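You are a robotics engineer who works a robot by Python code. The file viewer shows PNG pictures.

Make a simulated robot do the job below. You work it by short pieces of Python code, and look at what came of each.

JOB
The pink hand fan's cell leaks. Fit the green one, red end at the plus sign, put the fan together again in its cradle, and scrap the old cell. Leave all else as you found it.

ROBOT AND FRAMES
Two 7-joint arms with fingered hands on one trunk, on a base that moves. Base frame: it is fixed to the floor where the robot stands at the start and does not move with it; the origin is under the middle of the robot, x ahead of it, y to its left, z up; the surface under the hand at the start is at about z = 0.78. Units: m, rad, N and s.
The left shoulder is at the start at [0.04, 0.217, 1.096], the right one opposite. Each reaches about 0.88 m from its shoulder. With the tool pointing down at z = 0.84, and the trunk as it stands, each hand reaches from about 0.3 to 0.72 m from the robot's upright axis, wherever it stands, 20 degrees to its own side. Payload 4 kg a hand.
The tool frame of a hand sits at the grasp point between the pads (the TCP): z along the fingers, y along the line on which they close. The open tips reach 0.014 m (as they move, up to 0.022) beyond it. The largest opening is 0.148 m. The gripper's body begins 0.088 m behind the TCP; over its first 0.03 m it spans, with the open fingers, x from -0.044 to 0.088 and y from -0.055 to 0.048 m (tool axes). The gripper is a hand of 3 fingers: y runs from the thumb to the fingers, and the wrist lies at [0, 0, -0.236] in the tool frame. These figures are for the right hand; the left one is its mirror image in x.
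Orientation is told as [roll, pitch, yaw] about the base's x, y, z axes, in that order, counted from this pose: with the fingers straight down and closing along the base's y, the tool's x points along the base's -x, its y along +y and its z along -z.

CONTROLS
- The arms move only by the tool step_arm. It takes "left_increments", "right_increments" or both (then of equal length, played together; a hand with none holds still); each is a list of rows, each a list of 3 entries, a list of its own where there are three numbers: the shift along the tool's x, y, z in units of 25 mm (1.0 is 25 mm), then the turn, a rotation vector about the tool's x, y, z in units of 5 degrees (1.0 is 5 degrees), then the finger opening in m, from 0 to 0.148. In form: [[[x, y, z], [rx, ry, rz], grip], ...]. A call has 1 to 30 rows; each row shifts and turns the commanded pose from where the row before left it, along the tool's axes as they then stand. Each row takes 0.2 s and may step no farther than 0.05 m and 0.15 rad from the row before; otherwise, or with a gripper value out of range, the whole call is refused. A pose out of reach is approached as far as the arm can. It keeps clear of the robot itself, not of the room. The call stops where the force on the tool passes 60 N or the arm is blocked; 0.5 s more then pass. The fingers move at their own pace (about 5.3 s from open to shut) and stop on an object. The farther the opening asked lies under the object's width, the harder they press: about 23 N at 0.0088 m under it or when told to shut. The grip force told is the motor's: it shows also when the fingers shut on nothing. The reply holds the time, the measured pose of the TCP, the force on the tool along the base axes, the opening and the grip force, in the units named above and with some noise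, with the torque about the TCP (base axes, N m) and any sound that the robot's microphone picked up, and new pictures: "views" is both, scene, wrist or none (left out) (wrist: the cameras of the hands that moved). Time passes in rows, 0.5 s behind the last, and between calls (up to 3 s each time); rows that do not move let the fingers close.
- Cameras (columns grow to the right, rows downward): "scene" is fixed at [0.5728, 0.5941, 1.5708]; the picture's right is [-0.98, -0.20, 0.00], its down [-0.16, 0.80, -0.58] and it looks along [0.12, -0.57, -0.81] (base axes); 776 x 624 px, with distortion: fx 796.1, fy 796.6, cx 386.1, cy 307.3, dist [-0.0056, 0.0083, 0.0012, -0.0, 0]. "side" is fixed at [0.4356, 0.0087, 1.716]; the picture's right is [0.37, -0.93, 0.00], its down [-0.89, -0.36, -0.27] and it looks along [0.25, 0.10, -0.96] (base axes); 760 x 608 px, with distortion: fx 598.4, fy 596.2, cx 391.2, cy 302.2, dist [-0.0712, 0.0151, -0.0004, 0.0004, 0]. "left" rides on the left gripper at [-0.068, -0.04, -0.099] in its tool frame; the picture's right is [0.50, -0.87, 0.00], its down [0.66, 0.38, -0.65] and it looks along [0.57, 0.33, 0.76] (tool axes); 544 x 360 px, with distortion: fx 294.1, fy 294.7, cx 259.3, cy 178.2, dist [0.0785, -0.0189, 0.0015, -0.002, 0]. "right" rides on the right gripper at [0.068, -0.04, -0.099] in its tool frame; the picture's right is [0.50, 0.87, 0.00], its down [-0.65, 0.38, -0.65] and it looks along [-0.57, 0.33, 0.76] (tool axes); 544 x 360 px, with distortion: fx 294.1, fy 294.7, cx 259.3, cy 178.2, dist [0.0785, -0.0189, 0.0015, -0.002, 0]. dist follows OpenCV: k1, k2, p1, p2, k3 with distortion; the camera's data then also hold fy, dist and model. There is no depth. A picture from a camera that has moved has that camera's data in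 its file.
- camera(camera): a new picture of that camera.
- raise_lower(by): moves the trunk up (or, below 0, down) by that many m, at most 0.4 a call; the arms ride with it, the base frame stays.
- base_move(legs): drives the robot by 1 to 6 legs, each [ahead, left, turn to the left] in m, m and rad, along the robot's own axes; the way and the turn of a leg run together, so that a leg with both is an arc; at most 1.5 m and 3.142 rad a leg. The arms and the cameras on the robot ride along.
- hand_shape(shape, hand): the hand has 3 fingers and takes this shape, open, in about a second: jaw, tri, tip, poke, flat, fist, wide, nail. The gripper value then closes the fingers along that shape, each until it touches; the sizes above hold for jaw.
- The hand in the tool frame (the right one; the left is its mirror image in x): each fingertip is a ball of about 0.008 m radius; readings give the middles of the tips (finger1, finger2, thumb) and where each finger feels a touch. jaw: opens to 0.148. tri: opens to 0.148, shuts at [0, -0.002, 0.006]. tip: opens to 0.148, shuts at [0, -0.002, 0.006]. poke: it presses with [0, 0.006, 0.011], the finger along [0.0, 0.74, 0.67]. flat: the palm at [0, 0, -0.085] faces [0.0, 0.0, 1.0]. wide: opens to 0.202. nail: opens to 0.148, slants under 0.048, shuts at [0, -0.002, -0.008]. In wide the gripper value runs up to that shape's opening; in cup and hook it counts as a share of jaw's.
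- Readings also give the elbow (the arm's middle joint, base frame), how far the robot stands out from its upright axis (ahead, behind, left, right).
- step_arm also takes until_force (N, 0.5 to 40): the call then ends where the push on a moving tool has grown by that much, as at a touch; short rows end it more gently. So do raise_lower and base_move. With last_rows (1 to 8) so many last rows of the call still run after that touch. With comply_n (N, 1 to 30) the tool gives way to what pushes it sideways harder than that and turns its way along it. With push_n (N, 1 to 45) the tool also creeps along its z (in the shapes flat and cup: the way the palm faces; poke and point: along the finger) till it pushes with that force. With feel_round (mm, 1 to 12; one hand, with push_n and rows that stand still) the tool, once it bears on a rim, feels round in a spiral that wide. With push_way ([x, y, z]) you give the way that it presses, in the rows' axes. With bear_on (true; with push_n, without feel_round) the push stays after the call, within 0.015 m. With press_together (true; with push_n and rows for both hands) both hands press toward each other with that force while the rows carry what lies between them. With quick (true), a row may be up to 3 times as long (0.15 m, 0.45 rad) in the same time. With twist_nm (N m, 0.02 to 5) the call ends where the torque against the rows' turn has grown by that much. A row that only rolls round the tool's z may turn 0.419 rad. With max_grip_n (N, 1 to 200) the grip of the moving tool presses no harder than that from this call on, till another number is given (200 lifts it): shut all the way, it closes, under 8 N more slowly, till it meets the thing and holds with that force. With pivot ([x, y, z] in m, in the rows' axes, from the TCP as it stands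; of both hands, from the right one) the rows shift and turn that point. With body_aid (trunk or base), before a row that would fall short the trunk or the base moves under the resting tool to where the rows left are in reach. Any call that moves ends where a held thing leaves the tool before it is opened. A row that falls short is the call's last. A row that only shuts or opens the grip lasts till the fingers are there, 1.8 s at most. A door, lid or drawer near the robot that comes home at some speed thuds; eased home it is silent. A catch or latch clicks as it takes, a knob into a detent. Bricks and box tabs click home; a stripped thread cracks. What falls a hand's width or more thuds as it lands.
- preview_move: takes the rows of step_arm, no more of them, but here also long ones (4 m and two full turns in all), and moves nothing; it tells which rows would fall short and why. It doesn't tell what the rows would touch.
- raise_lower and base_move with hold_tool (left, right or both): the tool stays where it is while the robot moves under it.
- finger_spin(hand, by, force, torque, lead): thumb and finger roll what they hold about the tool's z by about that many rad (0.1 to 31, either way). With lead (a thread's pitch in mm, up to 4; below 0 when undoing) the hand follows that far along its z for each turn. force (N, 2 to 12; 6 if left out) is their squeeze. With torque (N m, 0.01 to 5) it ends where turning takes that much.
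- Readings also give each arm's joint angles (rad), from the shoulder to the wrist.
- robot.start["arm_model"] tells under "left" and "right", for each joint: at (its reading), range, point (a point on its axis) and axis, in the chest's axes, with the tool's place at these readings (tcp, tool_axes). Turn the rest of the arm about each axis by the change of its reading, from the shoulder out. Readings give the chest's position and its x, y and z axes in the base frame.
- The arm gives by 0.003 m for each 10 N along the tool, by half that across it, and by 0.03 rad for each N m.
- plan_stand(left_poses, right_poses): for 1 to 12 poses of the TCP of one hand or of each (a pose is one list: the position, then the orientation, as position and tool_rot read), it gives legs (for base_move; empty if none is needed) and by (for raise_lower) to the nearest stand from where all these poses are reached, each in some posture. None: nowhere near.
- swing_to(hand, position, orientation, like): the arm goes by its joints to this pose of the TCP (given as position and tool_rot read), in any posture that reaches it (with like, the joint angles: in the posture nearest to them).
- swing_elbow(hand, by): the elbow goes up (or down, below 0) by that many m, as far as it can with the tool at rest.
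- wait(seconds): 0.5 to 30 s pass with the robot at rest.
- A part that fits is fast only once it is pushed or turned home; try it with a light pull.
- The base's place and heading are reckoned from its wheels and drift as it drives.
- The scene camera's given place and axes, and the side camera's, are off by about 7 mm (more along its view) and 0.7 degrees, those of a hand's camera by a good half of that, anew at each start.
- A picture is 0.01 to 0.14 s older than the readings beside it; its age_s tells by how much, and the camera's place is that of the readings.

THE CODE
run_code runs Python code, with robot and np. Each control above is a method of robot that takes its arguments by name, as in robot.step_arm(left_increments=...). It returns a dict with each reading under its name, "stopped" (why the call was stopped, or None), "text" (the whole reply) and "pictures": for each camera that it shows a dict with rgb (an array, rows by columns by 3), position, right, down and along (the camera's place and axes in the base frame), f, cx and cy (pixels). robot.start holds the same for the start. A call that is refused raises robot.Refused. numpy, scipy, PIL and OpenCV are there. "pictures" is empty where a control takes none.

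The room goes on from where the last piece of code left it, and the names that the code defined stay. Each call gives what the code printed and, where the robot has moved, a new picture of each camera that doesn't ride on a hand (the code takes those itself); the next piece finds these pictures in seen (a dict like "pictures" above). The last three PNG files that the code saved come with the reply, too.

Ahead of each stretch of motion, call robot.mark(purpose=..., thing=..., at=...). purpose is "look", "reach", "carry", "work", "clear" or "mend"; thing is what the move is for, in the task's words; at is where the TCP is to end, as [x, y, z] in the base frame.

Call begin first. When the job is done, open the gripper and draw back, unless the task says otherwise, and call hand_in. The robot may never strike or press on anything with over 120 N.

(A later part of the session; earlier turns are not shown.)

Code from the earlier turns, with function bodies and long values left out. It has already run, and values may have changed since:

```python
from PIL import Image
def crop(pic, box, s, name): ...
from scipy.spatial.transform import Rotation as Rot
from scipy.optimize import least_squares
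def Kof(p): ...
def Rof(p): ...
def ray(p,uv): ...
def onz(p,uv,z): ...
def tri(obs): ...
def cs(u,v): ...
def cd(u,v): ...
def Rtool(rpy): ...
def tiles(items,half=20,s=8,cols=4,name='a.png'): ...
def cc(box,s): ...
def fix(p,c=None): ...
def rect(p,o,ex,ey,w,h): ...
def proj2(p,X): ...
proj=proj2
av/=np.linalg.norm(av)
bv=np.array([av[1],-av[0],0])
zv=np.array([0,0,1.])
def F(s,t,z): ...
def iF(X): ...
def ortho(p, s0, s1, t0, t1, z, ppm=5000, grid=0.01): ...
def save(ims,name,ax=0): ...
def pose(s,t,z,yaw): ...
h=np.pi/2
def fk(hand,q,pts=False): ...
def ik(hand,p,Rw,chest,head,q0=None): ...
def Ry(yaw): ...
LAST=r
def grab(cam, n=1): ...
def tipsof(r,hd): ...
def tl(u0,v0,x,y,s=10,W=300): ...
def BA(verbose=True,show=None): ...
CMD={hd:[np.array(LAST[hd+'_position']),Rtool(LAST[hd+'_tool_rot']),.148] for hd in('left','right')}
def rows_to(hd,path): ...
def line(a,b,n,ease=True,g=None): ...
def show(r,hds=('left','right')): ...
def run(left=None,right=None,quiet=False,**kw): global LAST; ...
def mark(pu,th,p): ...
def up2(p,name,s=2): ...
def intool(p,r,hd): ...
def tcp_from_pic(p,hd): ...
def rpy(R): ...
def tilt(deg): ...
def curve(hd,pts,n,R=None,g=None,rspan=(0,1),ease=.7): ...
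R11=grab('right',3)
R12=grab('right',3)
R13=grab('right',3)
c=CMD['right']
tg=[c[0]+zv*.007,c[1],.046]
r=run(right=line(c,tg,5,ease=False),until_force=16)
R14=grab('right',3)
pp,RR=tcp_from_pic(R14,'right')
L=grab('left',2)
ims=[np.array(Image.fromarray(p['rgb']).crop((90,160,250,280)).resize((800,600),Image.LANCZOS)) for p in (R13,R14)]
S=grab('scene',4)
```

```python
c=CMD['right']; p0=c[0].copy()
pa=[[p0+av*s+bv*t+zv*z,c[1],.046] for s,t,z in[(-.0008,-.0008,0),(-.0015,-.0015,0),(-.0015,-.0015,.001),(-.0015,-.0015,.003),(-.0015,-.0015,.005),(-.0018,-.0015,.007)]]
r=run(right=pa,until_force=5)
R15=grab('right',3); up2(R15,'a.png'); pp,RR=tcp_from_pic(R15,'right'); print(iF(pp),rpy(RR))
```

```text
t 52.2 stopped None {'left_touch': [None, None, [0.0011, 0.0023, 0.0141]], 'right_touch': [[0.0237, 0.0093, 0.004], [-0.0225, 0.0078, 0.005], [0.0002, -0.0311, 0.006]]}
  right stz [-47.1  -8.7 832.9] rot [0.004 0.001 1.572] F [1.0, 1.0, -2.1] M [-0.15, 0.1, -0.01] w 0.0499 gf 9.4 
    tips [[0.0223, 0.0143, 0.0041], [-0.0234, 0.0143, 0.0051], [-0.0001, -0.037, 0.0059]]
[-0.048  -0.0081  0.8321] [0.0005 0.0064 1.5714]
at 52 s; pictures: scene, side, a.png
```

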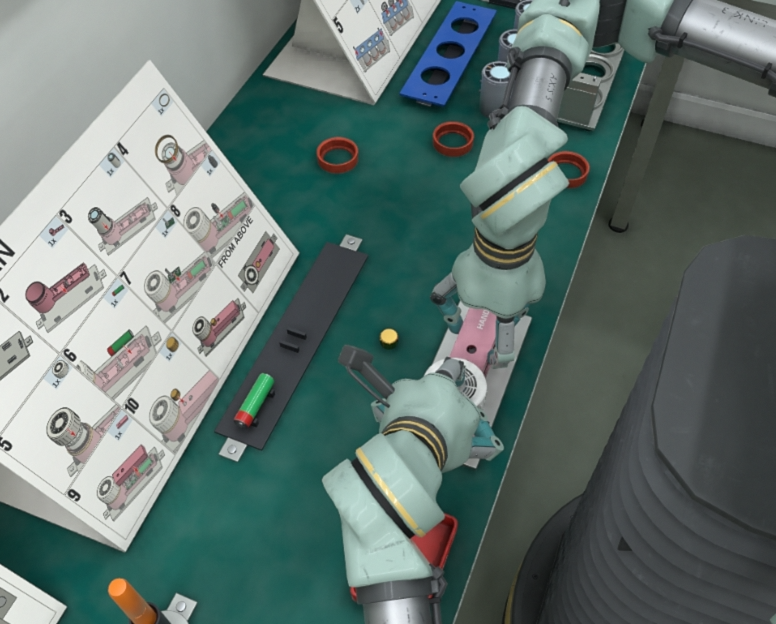

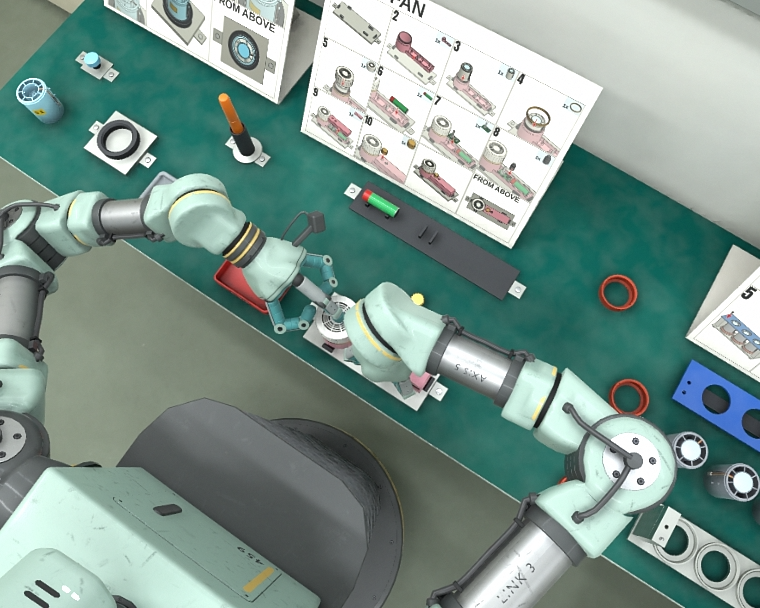

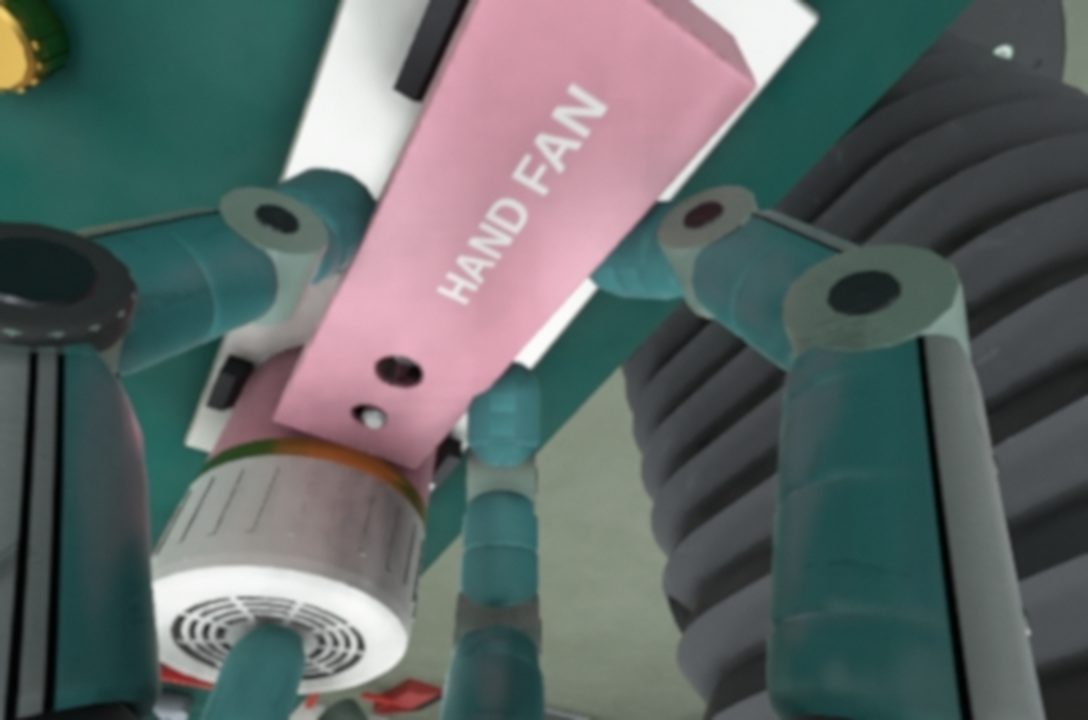

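```python
R15=grab('right',8)
ims=[np.array(Image.fromarray(p['rgb']).crop((120,160,240,260)).resize((840,700),Image.BICUBIC)) for p in (R14,R15)]
save(ims,'a.png',1)
L=grab('left',6); crop(L,(150,0,350,140),6,'b.png')
def h2(u,v): return (u/2-.25,v/2-.25)
# cover model from R11 (top face), origin at the shaft hole
m11=dict(hf=(305,364),hn=(431,414),tn=(715,17),hole2=(421.5,307),hole1=(393,357),H=(484,233),N=(600,36))
zc=.8215
CM={k:iF(onz(fix(R11),h2(*v),zc)) for k,v in m11.items()}
for k in CM: print(k,CM[k]*1000)
def pnp(p,obs,M=CM):
    ks=list(obs); X=np.array([F(*M[k]) for k in ks]); c0=F(-.046,.002,zc)
    uv=np.array([h2(*obs[k]) for k in ks]); q=fix(p)
    T=lambda x,X:(X-c0)@Rot.from_rotvec(x[3:]).as_matrix().T+c0+x[:3]
    s=least_squares(lambda x:(proj(q,T(x,X))-uv).ravel(),np.r_[np.array(p['position'])-np.array(R13['position']),0,0,0])
    print('rms',np.sqrt(np.mean(s.fun**2)).round(2),'rot about s,t,z deg',np.degrees([s.x[3:]@av,s.x[3:]@bv,s.x[5]]).round(1),{k:(iF(T(s.x,F(*M[k])))*1000).round(1).tolist() for k in('hf','hn','hole1','tn')})
    return lambda X:T(s.x,X)
pnp(R13,dict(hf=(263,445),hn=(414,499),tn=(753,62),hole2=(399,383),hole1=(366,436),H=(470,304),N=(611,82)))
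pnp(R14,dict(hf=(268,436),hn=(415,489),tn=(753,64),hole2=(399.5,378),hole1=(368,429),H=(468,303),N=(609,84)))
pnp(R15,dict(hf=(273,418),hn=(416,469),tn=(756,86),hole2=(399,371),hole1=(370,416),H=(466,305),N=(608,102)))
print('shaft top',iF(tri([(fix(R11),h2(387,376)),(fix(R13),h2(360.5,455)),(fix(R15),h2(374,420))])[0]))
for p,uv in((R11,(387,376)),(R13,(360.5,455)),(R14,(371,438)),(R15,(374,420))): print(iF(onz(fix(p),h2(*uv),.831)))
```

```text
hf [ 13.7147  21.414  821.5   ]
hn [ 14.3323 -17.5792 821.5   ]
tn [-109.023   -18.3159  821.5   ]
hole2 [-21.3164   1.5393 821.5   ]
hole1 [ -1.3307   1.2749 821.5   ]
H [-48.7631  -2.3313 821.5   ]
N [-96.1269  -1.9052 821.5   ]
rms 0.51 rot about s,t,z deg [ 1.5  1.2 -0.2] {'hf': [14.2, 22.0, 825.3], 'hn': [14.9, -17.0, 826.3], 'hole1': [-0.8, 1.8, 825.5], 'tn': [-108.4, -18.3, 823.7]}
rms 0.44 rot about s,t,z deg [ 1.7 -1.3  0.2] {'hf': [14.6, 23.6, 827.5], 'hn': [15.1, -15.3, 828.6], 'hole1': [-0.5, 3.6, 828.5], 'tn': [-108.3, -15.6, 831.5]}
rms 0.4 rot about s,t,z deg [ 0.4 -6.9 -0.3] {'hf': [13.7, 23.6, 827.0], 'hn': [14.6, -15.4, 827.2], 'hole1': [-1.1, 3.4, 829.0], 'tn': [-107.9, -16.8, 842.0]}
shaft top [-0.0093  0.0036  0.8376]
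[-0.0028  0.0018  0.831 ]
[-0.0008  0.002   0.831 ]
[-0.0011  0.0025  0.831 ]
[-0.0026  0.0024  0.831 ]
at 52 s; pictures: a.png, b.png
```

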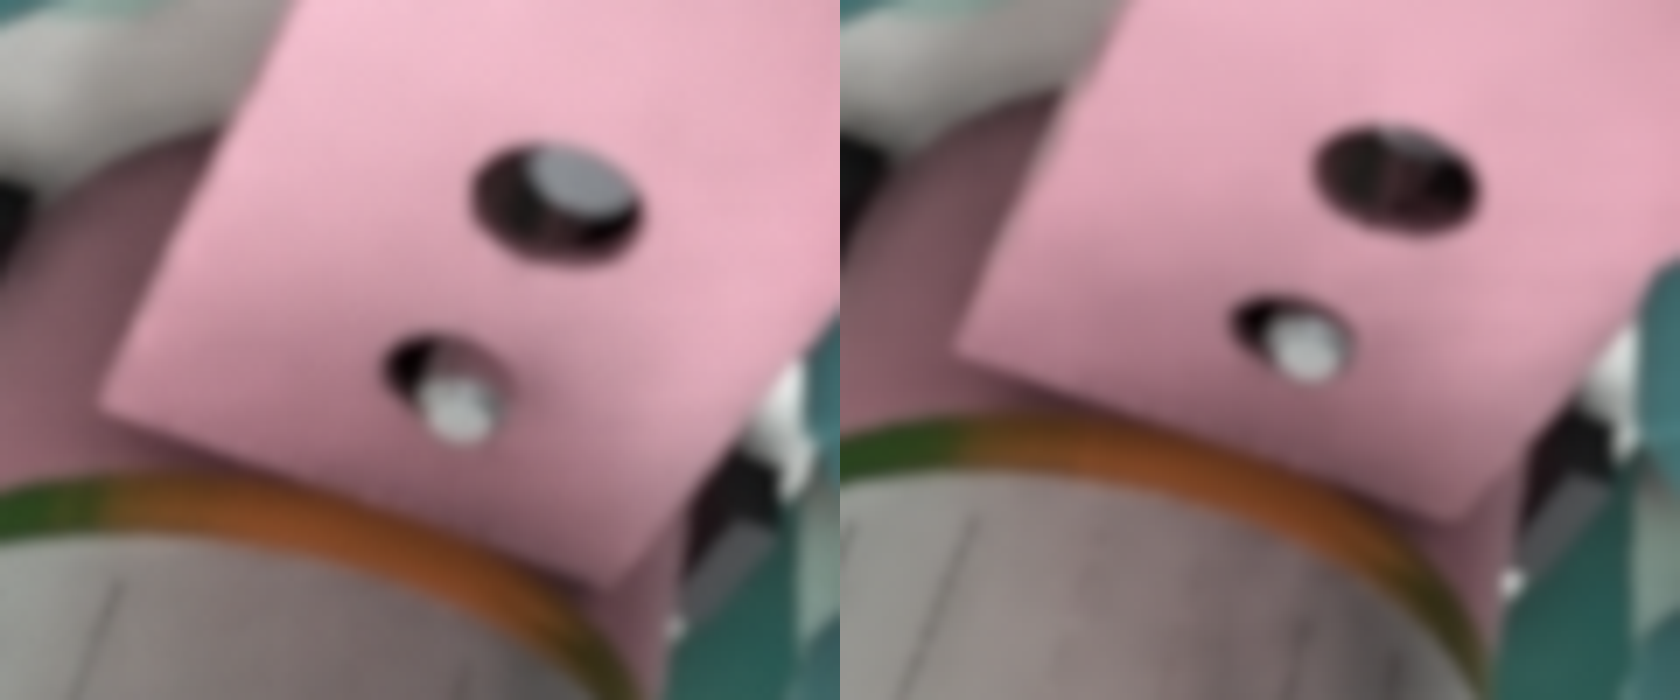

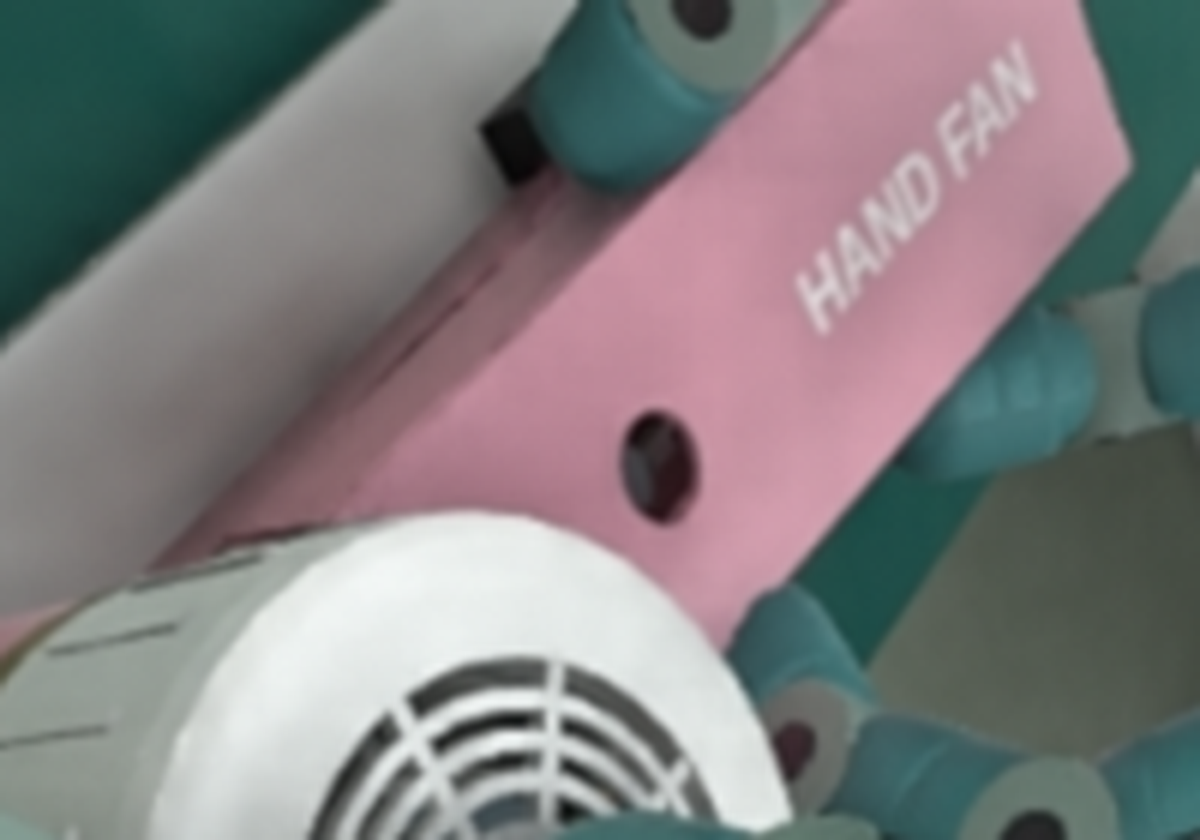

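```python
c=CMD['right']; p0=c[0].copy()
tg=[p0-av*.0028-bv*.0008,c[1],.046]
r=run(right=line(c,tg,3,ease=False)+[tg]*2,until_force=4)
R16=grab('right',4); up2(R16,'a.png'); pp,RR=tcp_from_pic(R16,'right'); print(iF(pp),rpy(RR)); crop(R16,(120,160,240,260),7,'b.png')
```

```text
t 53.5 stopped None {'left_mean force': [-0.07, 1.21, 16.44], 'left_touch': [None, None, [0.0, 0.0016, 0.0144]], 'right_mean force': [0.22, -0.14, -0.04], 'right_touch': [[0.0244, 0.009, 0.0053], [-0.0233, 0.0079, 0.0049], [-0.0004, -0.031, 0.0056]]}
  right stz [-49.4  -9.9 834.8] rot [ 0.002 -0.002  1.574] F [-0.2, -0.1, -0.6] M [-0.01, -0.01, 0.02] w 0.0494 gf 9.8 
    tips [[0.0249, 0.0153, 0.0058], [-0.0234, 0.0143, 0.0051], [0.0, -0.0361, 0.0057]]
[-0.0512 -0.0102  0.8349] [0.     0.0026 1.5727]
at 53 s; pictures: scene, side, a.png, b.png
```

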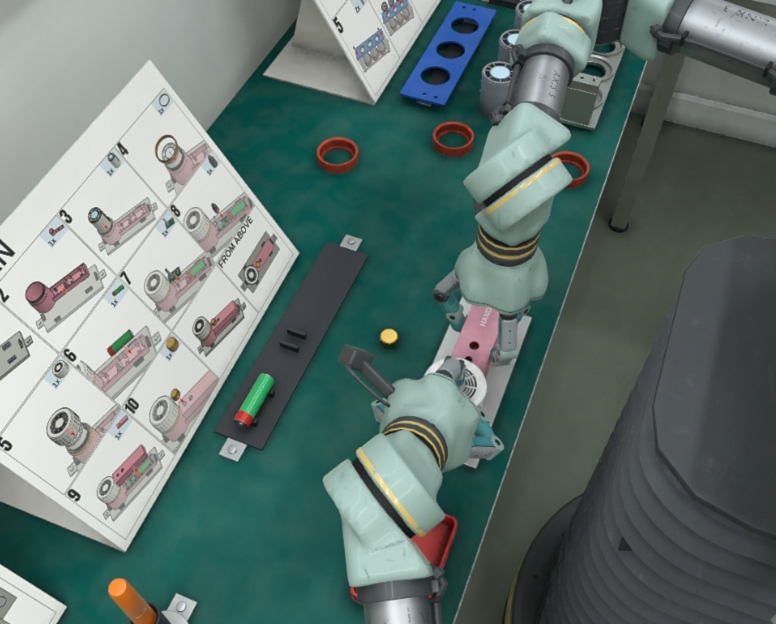

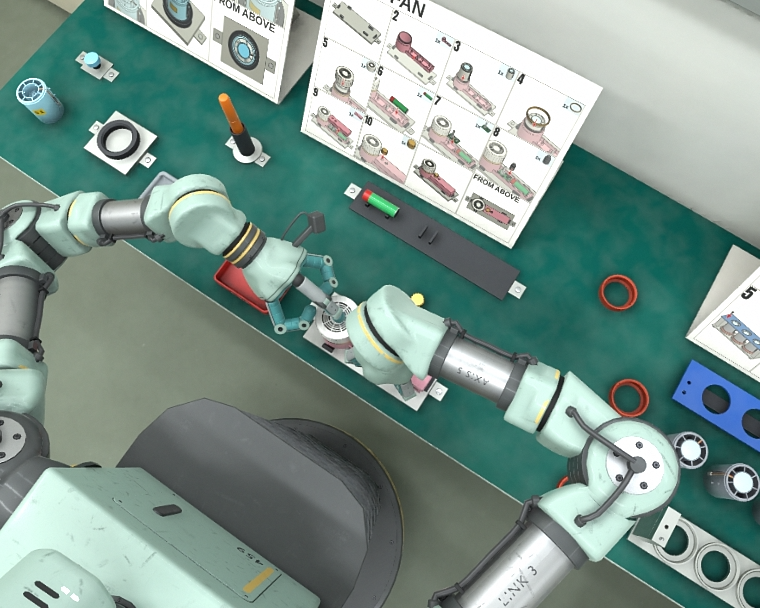

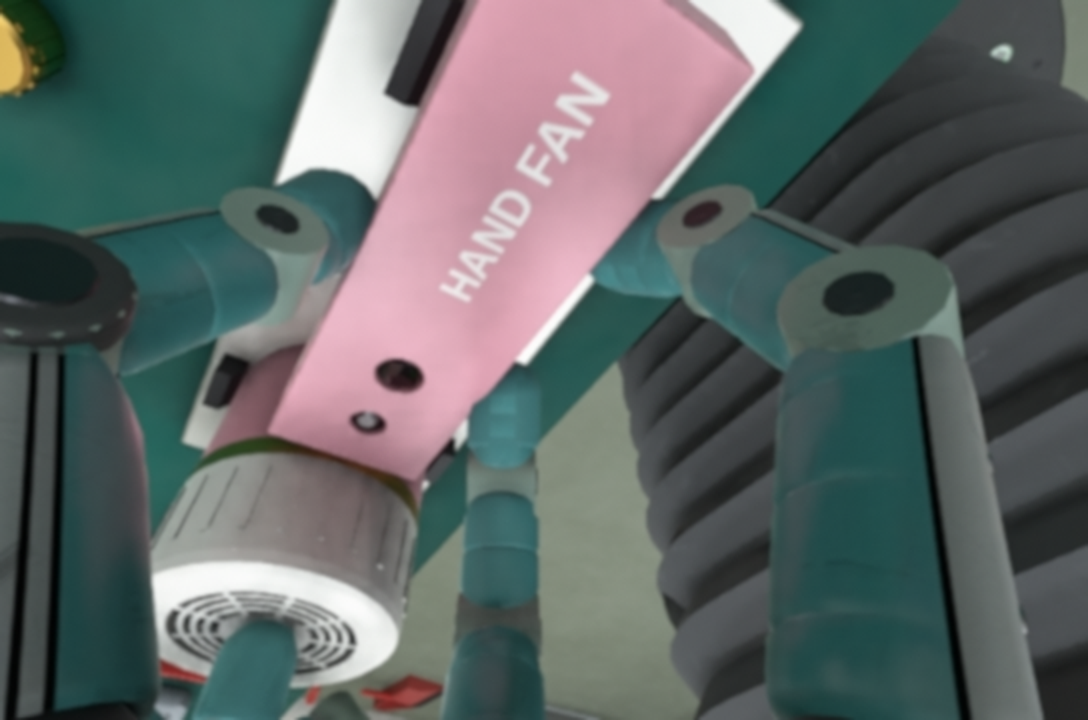

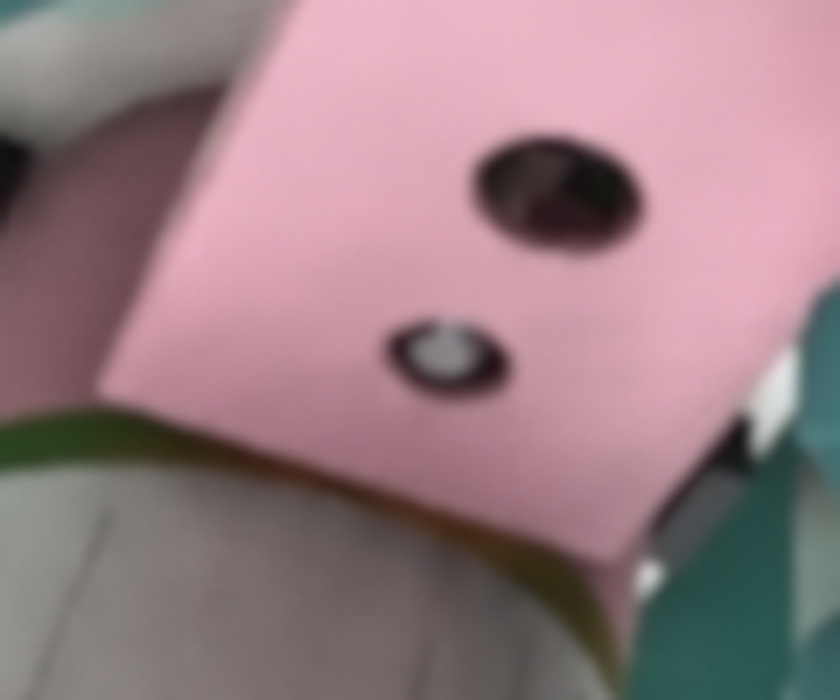

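```python
pnp(R16,dict(hf=(267,431),hn=(415,481),tn=(754,69),hole2=(399.5,375),hole1=(368,422),H=(469,302),N=(610,88)))
c=iF(CMD['right'][0])
Rc=Rot.from_rotvec(bv*np.radians(2.5)).as_matrix()@Ry(h)
mark('carry',"the hand fan's cover",F(-.135,.10,.797))
r=run(right=line(CMD['right'],[F(c[0]-.002,c[1],.861),Ry(h),.046],6,ease=False),until_force=3)
if not r['stopped']:
    r=run(right=curve('right',[(-.075,.02,.868),(-.122,.085,.85),(-.135,.10,.808)],12,R=Rc))
    c=CMD['right']; r=run(right=line(c,[c[0]-zv*.014,c[1],.046],8,ease=False),until_force=2)
R17=grab('right',4); up2(R17,'a.png'); pp,RR=tcp_from_pic(R17,'right'); print(iF(pp),rpy(RR))
S2=grab('scene',6); D2=grab('side',6); crop(S2,(410,280,540,410),7,'b.png'); crop(D2,(320,300,450,420),8,'c.png')
```

```text
rms 0.55 rot about s,t,z deg [-0.3 -2.6 -0.3] {'hf': [10.1, 21.4, 834.6], 'hn': [10.9, -17.6, 834.4], 'hole1': [-4.9, 1.2, 835.2], 'tn': [-112.4, -18.9, 840.0]}
t 55.2 stopped None {'left_touch': [None, None, [0.001, 0.0023, 0.0138]], 'right_touch': [[0.0244, 0.008, 0.0048], [-0.0237, 0.0076, 0.0035], [-0.0005, -0.0313, 0.0054]]}
  right stz [-50.6  -9.9 860.8] rot [ 0.002 -0.002  1.574] F [0.5, -0.4, 0.2] M [0.01, 0.0, 0.02] w 0.0511 gf 13.0 
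    tips [[0.0231, 0.0135, 0.0041], [-0.0228, 0.0143, 0.0042], [-0.0006, -0.0368, 0.0058]]
t 58.1 stopped None {'left_touch': [None, None, [0.0007, 0.0025, 0.0143]], 'right_touch': [[0.0237, 0.0084, 0.0046], [-0.0236, 0.0082, 0.0039], [-0.0002, -0.0324, 0.0059]]}
  right stz [-134.1   99.9  806.7] rot [-0.007 -0.047  1.566] F [-1.0, -0.8, -0.1] M [0.0, -0.02, -0.01] w 0.0505 gf 12.9 
    tips [[0.0231, 0.0135, 0.0041], [-0.0228, 0.0143, 0.0042], [-0.0006, -0.0368, 0.0058]]
t 60.3 stopped stopped in row 8 (right hand): the force on the tool changed by as much as was asked; the commanded pose now lies on the row's line, as far along as the tool got {'left_touch': [None, None, [0.0012, 0.0024, 0.0143]], 'right_touch': [[0.0234, 0.0081, 0.0043], [-0.0232, 0.0082, 0.0035], [0.0002, -0.0313, 0.0056]]}
  right stz [-133.4   99.8  797.2] rot [-0.006 -0.045  1.565] F [0.2, -1.2, 1.5] M [0.01, -0.01, 0.03] w 0.0508 gf 12.5 
    tips [[0.0231, 0.0135, 0.0041], [-0.0229, 0.0131, 0.0035], [-0.0006, -0.0368, 0.0058]]
[-0.1354  0.1     0.7954] [-0.0058 -0.0457  1.5656]
at 60 s; pictures: scene, side, a.png, b.png, c.png
```

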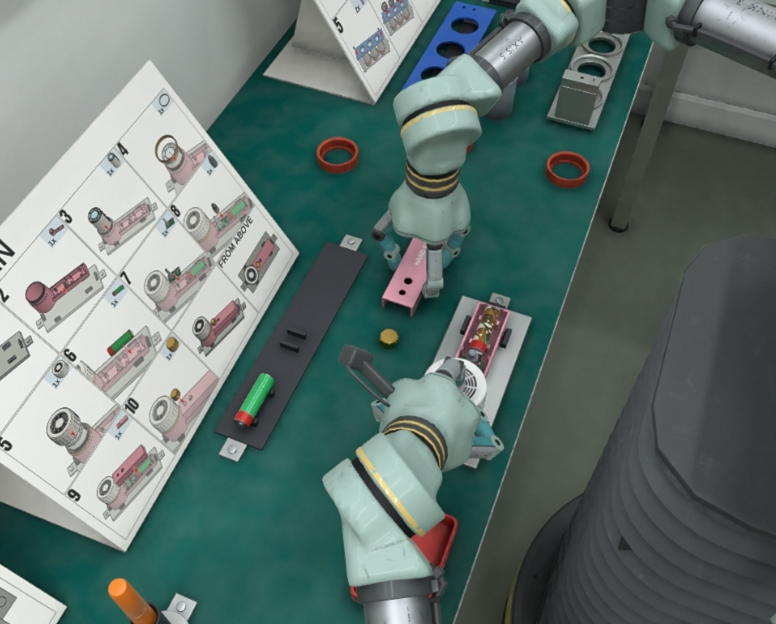

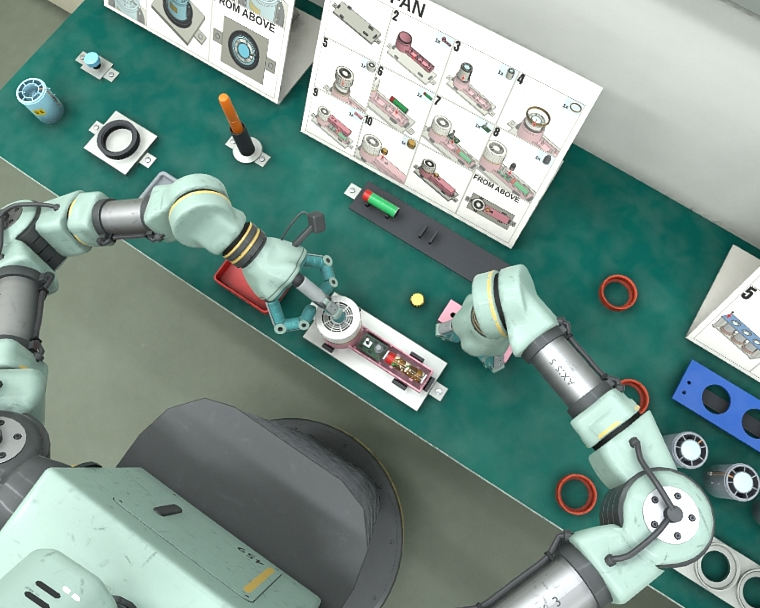

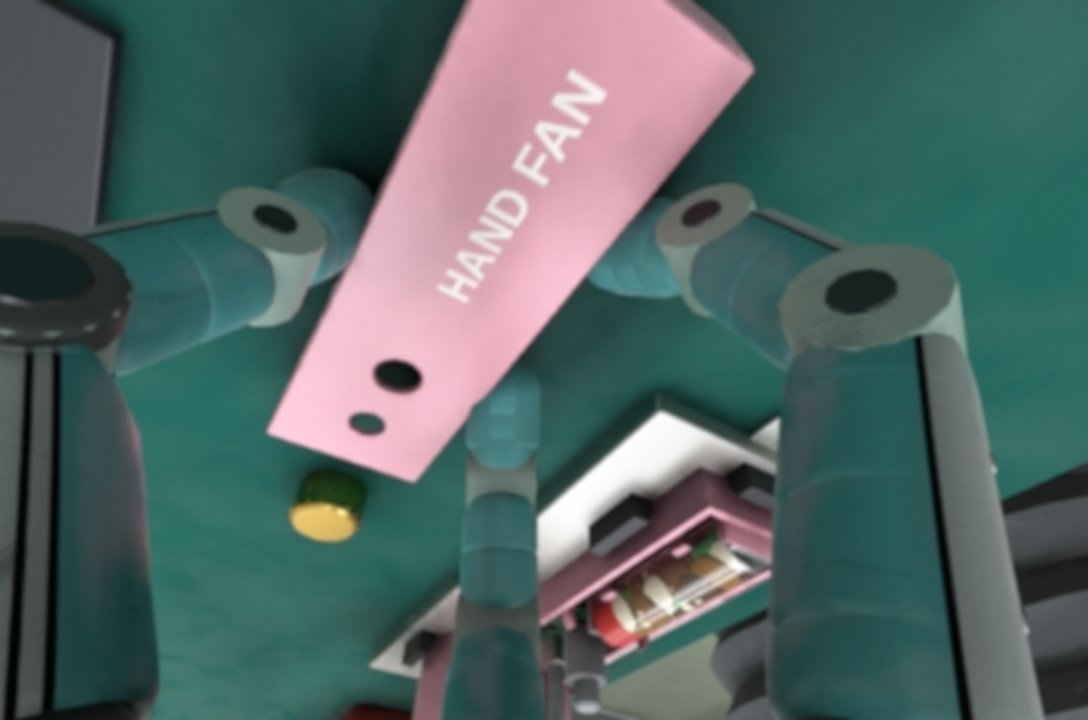

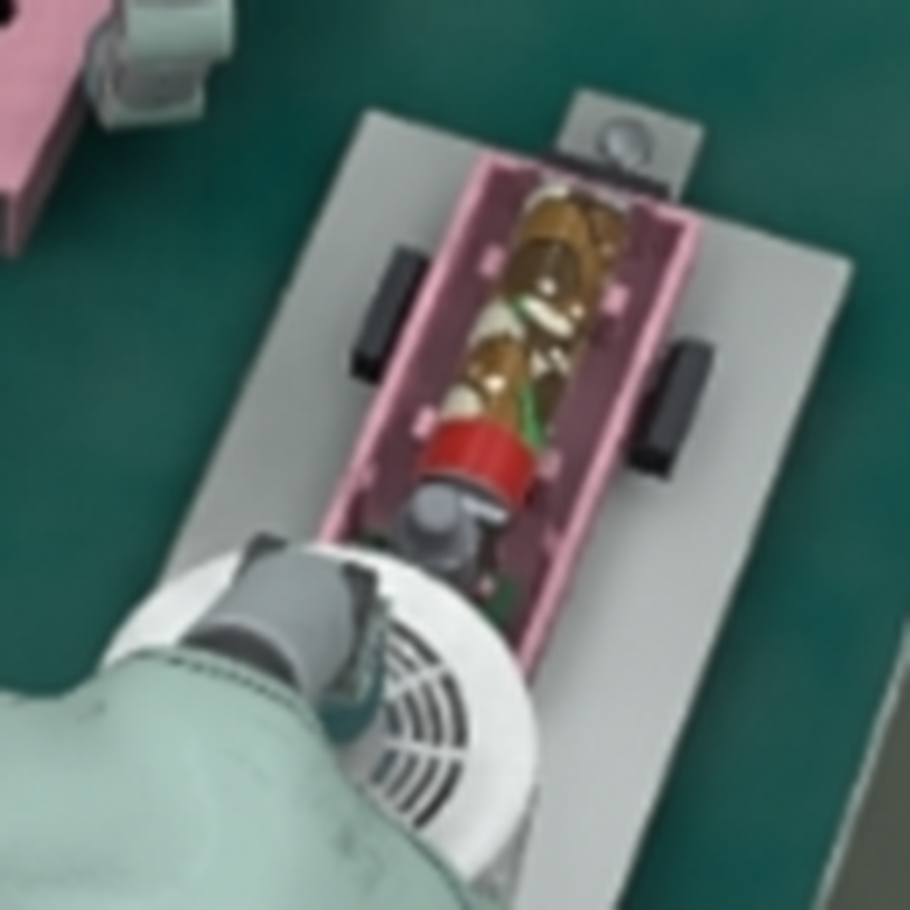

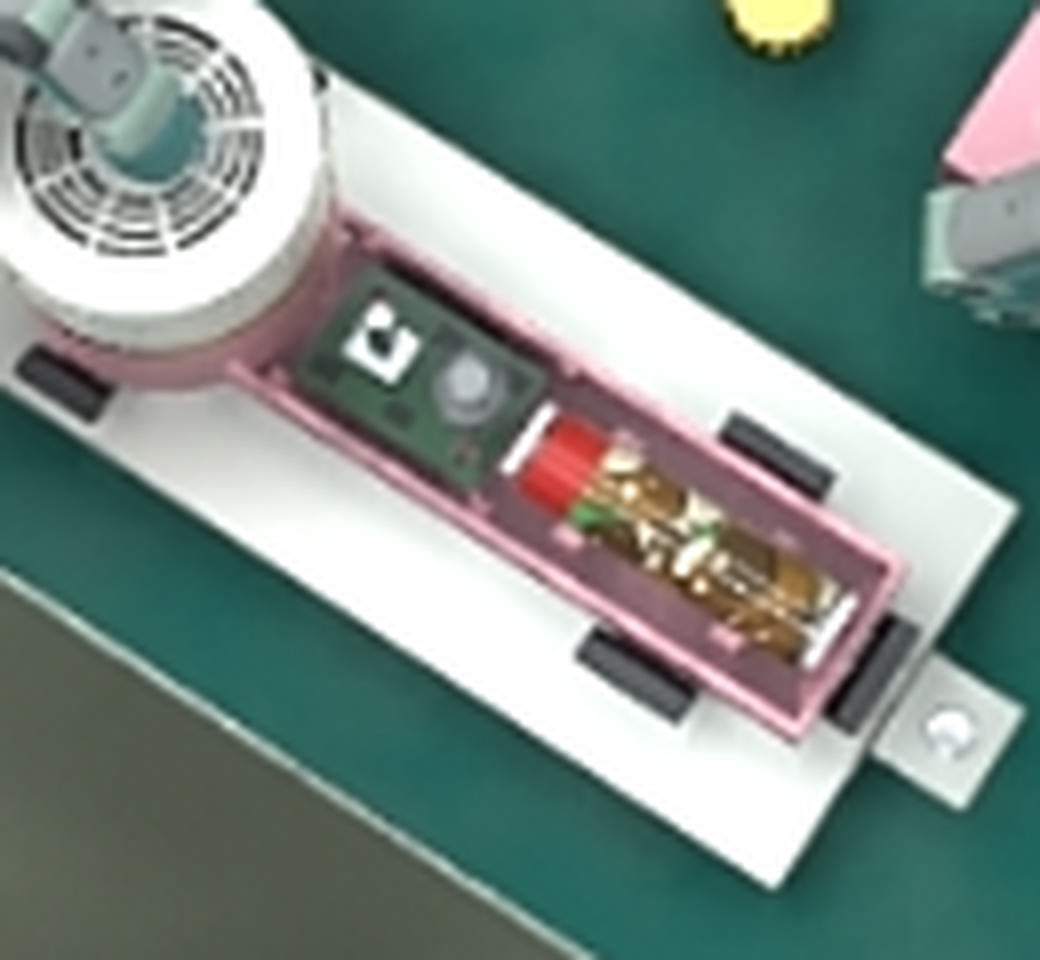

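```python
R17=grab('right',8); L17=grab('left',8)
crop(R17,(260,210,400,360),7,'a.png'); crop(L17,(180,0,350,130),7,'b.png')
save([ortho(fix(p),-.125,.02,-.028,.032,.803,7000) for p in (D2,S2,R17)],'c.png')
```

```text
at 60 s; pictures: a.png, b.png, c.png
```

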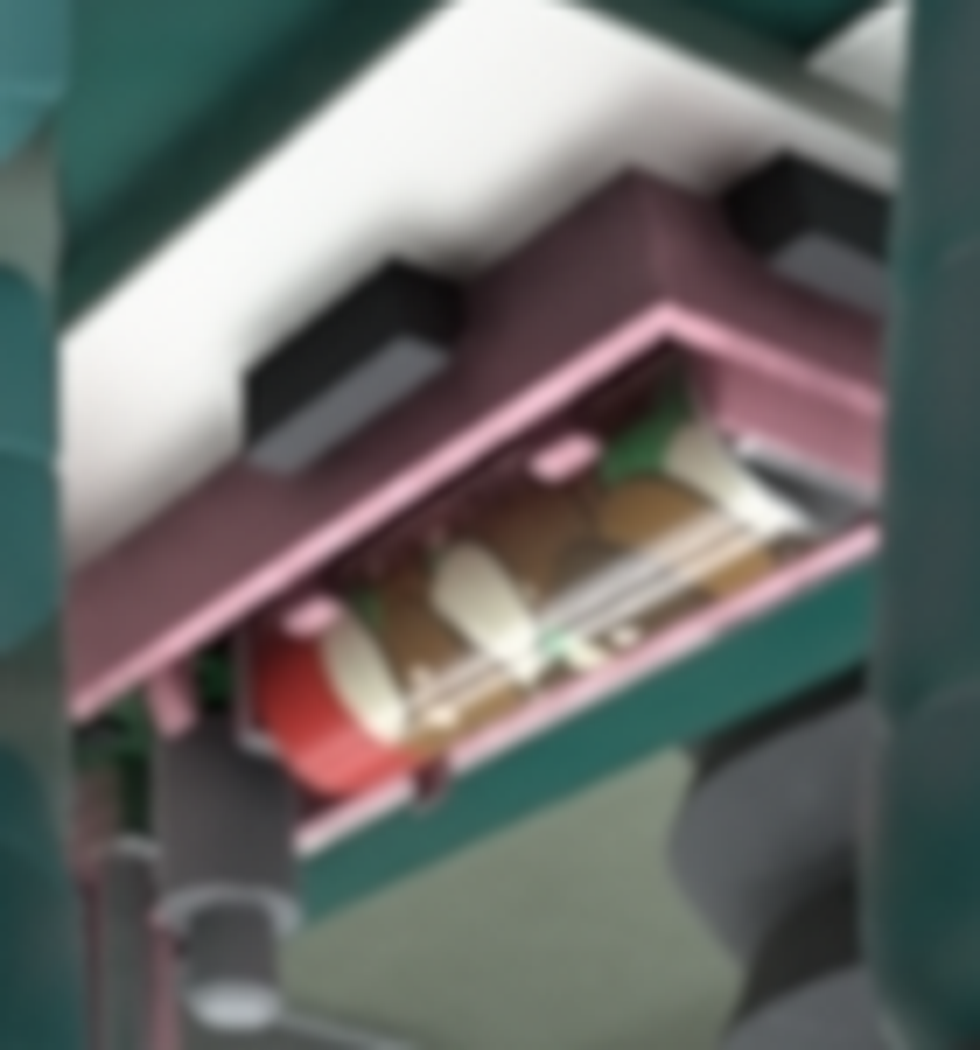

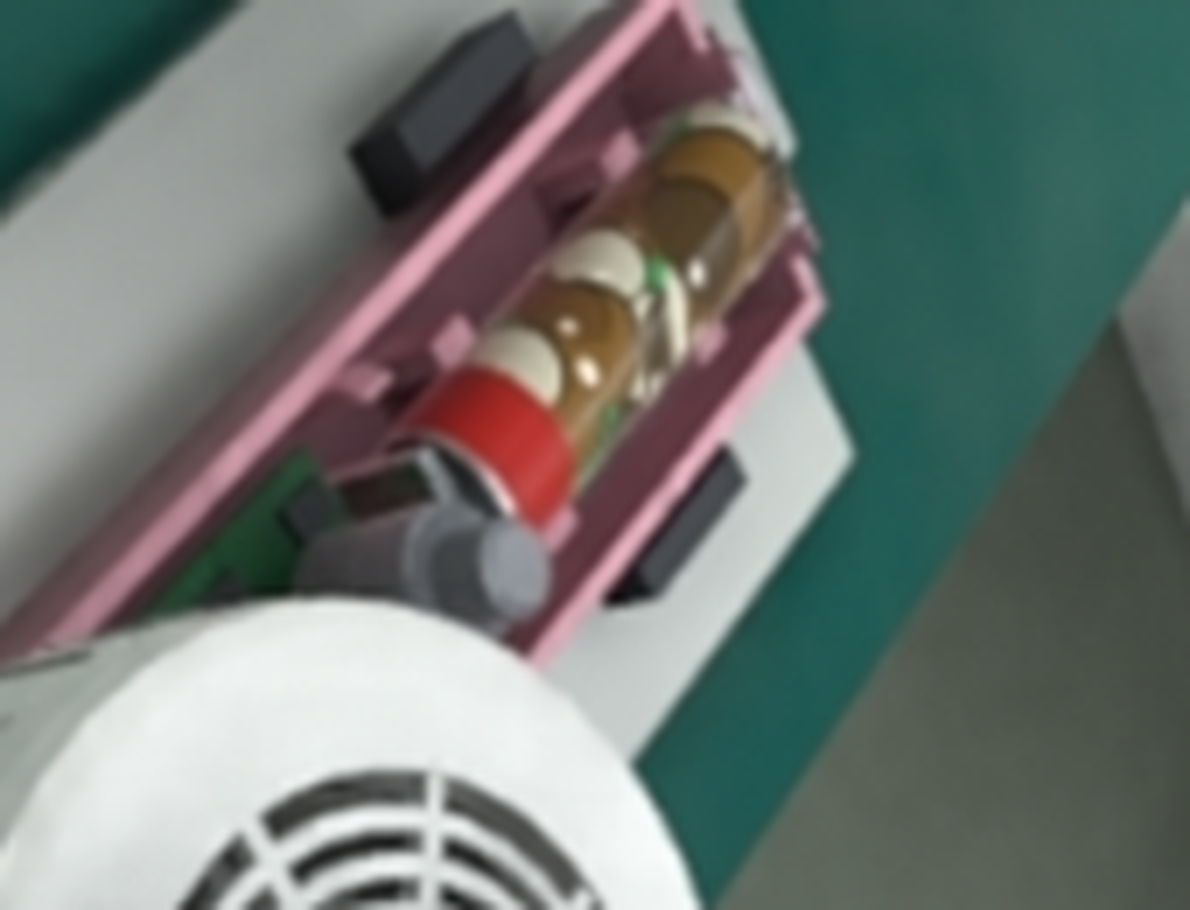

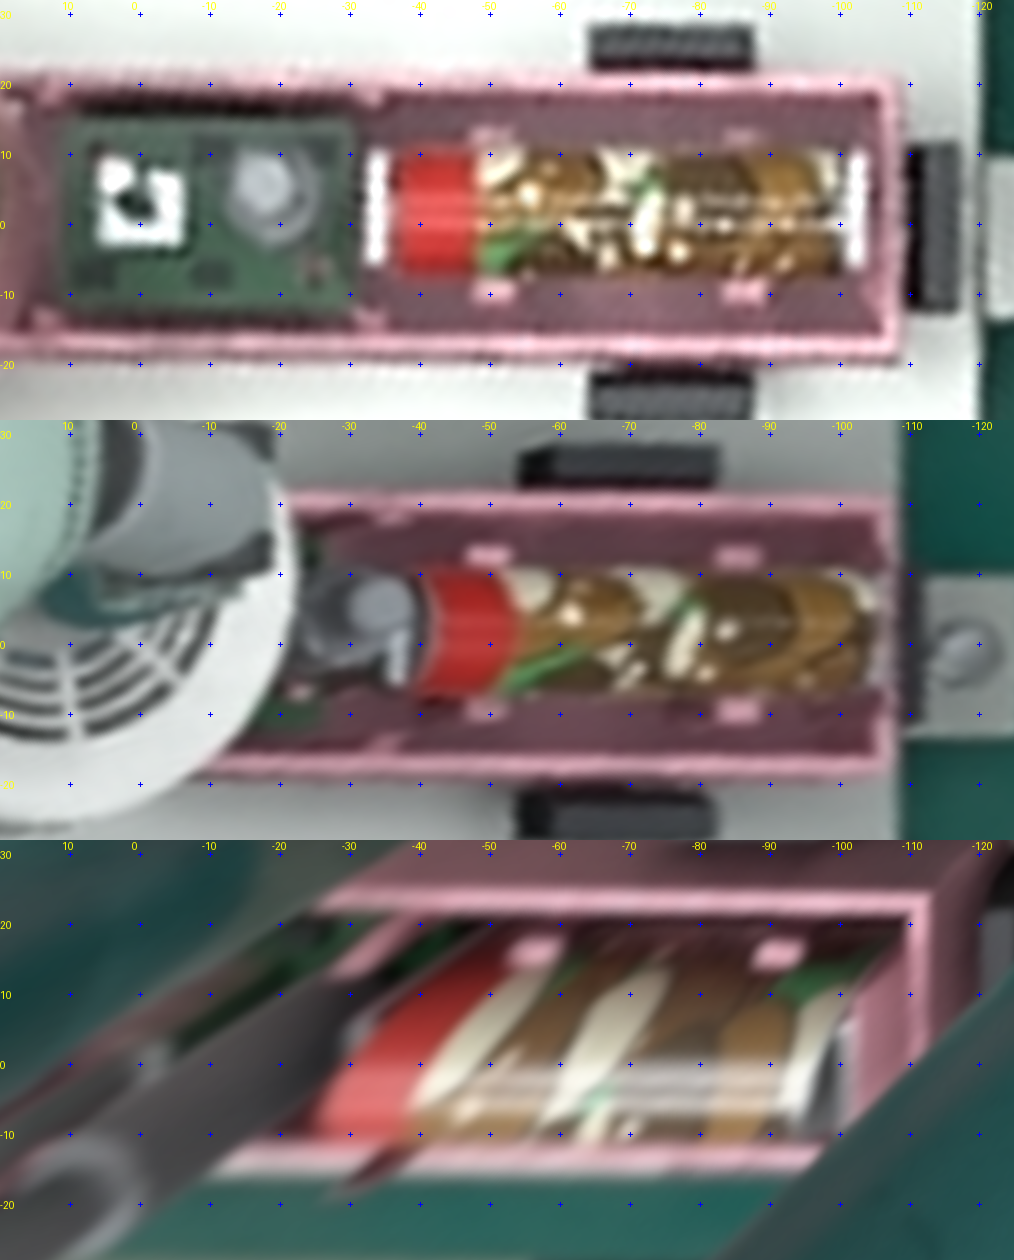

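```python
COVER_PARK=(pp+np.array(LAST['right_position']))/2; CMD['right'][0]=COVER_PARK.copy()
c=CMD['right']
mark('clear',"the hand fan's cover",c[0]+zv*.03)
r=run(right=[[c[0],c[1],.068]]*2+line(c,[c[0]+zv*.026,c[1],.068],4))
R18=grab('right',3); up2(R18,'b.png')
mark('reach',"the old cell",F(-.0685,-.003,.8145))
r=run(right=curve('right',[(-.12,.075,.845),(-.08,.012,.85),(-.0685,-.003,.834)],12,R=Ry(h),g=.025))
R19=grab('right',6); up2(R19,'a.png'); pp,RR=tcp_from_pic(R19,'right'); print(iF(pp),rpy(RR))
save([ortho(fix(R19),-.125,.02,-.028,.032,.801,7000),ortho(fix(R18),-.125,.02,-.028,.032,.801,7000)],'c.png')
```

```text
t 63.1 stopped None {'left_touch': [None, None, [0.0014, 0.0021, 0.0142]]}
  right stz [-133.6  101.5  823. ] rot [-0.006 -0.047  1.565] F [-0.1, 0.3, -0.2] M [-0.04, 0.03, 0.02] w 0.0681 gf 0.1 
    tips [[0.036, 0.0202, 0.0052], [-0.0361, 0.0216, 0.0055], [-0.0004, -0.0418, 0.0064]]
t 65.8 stopped None {'left_touch': [None, None, [0.0012, 0.0014, 0.0144]]}
  right stz [-69.7  -2.8 834. ] rot [ 0.    -0.003  1.566] F [0.1, 0.0, 0.1] M [-0.03, -0.01, 0.02] w 0.0254 gf 0.0 
    tips [[0.0179, 0.0099, 0.0058], [-0.0179, 0.0093, 0.0052], [0.0, -0.0206, 0.0068]]
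[-0.0697 -0.0019  0.8345] [-0.0016 -0.0029  1.5664]
at 66 s; pictures: scene, side, b.png, a.png, c.png
```

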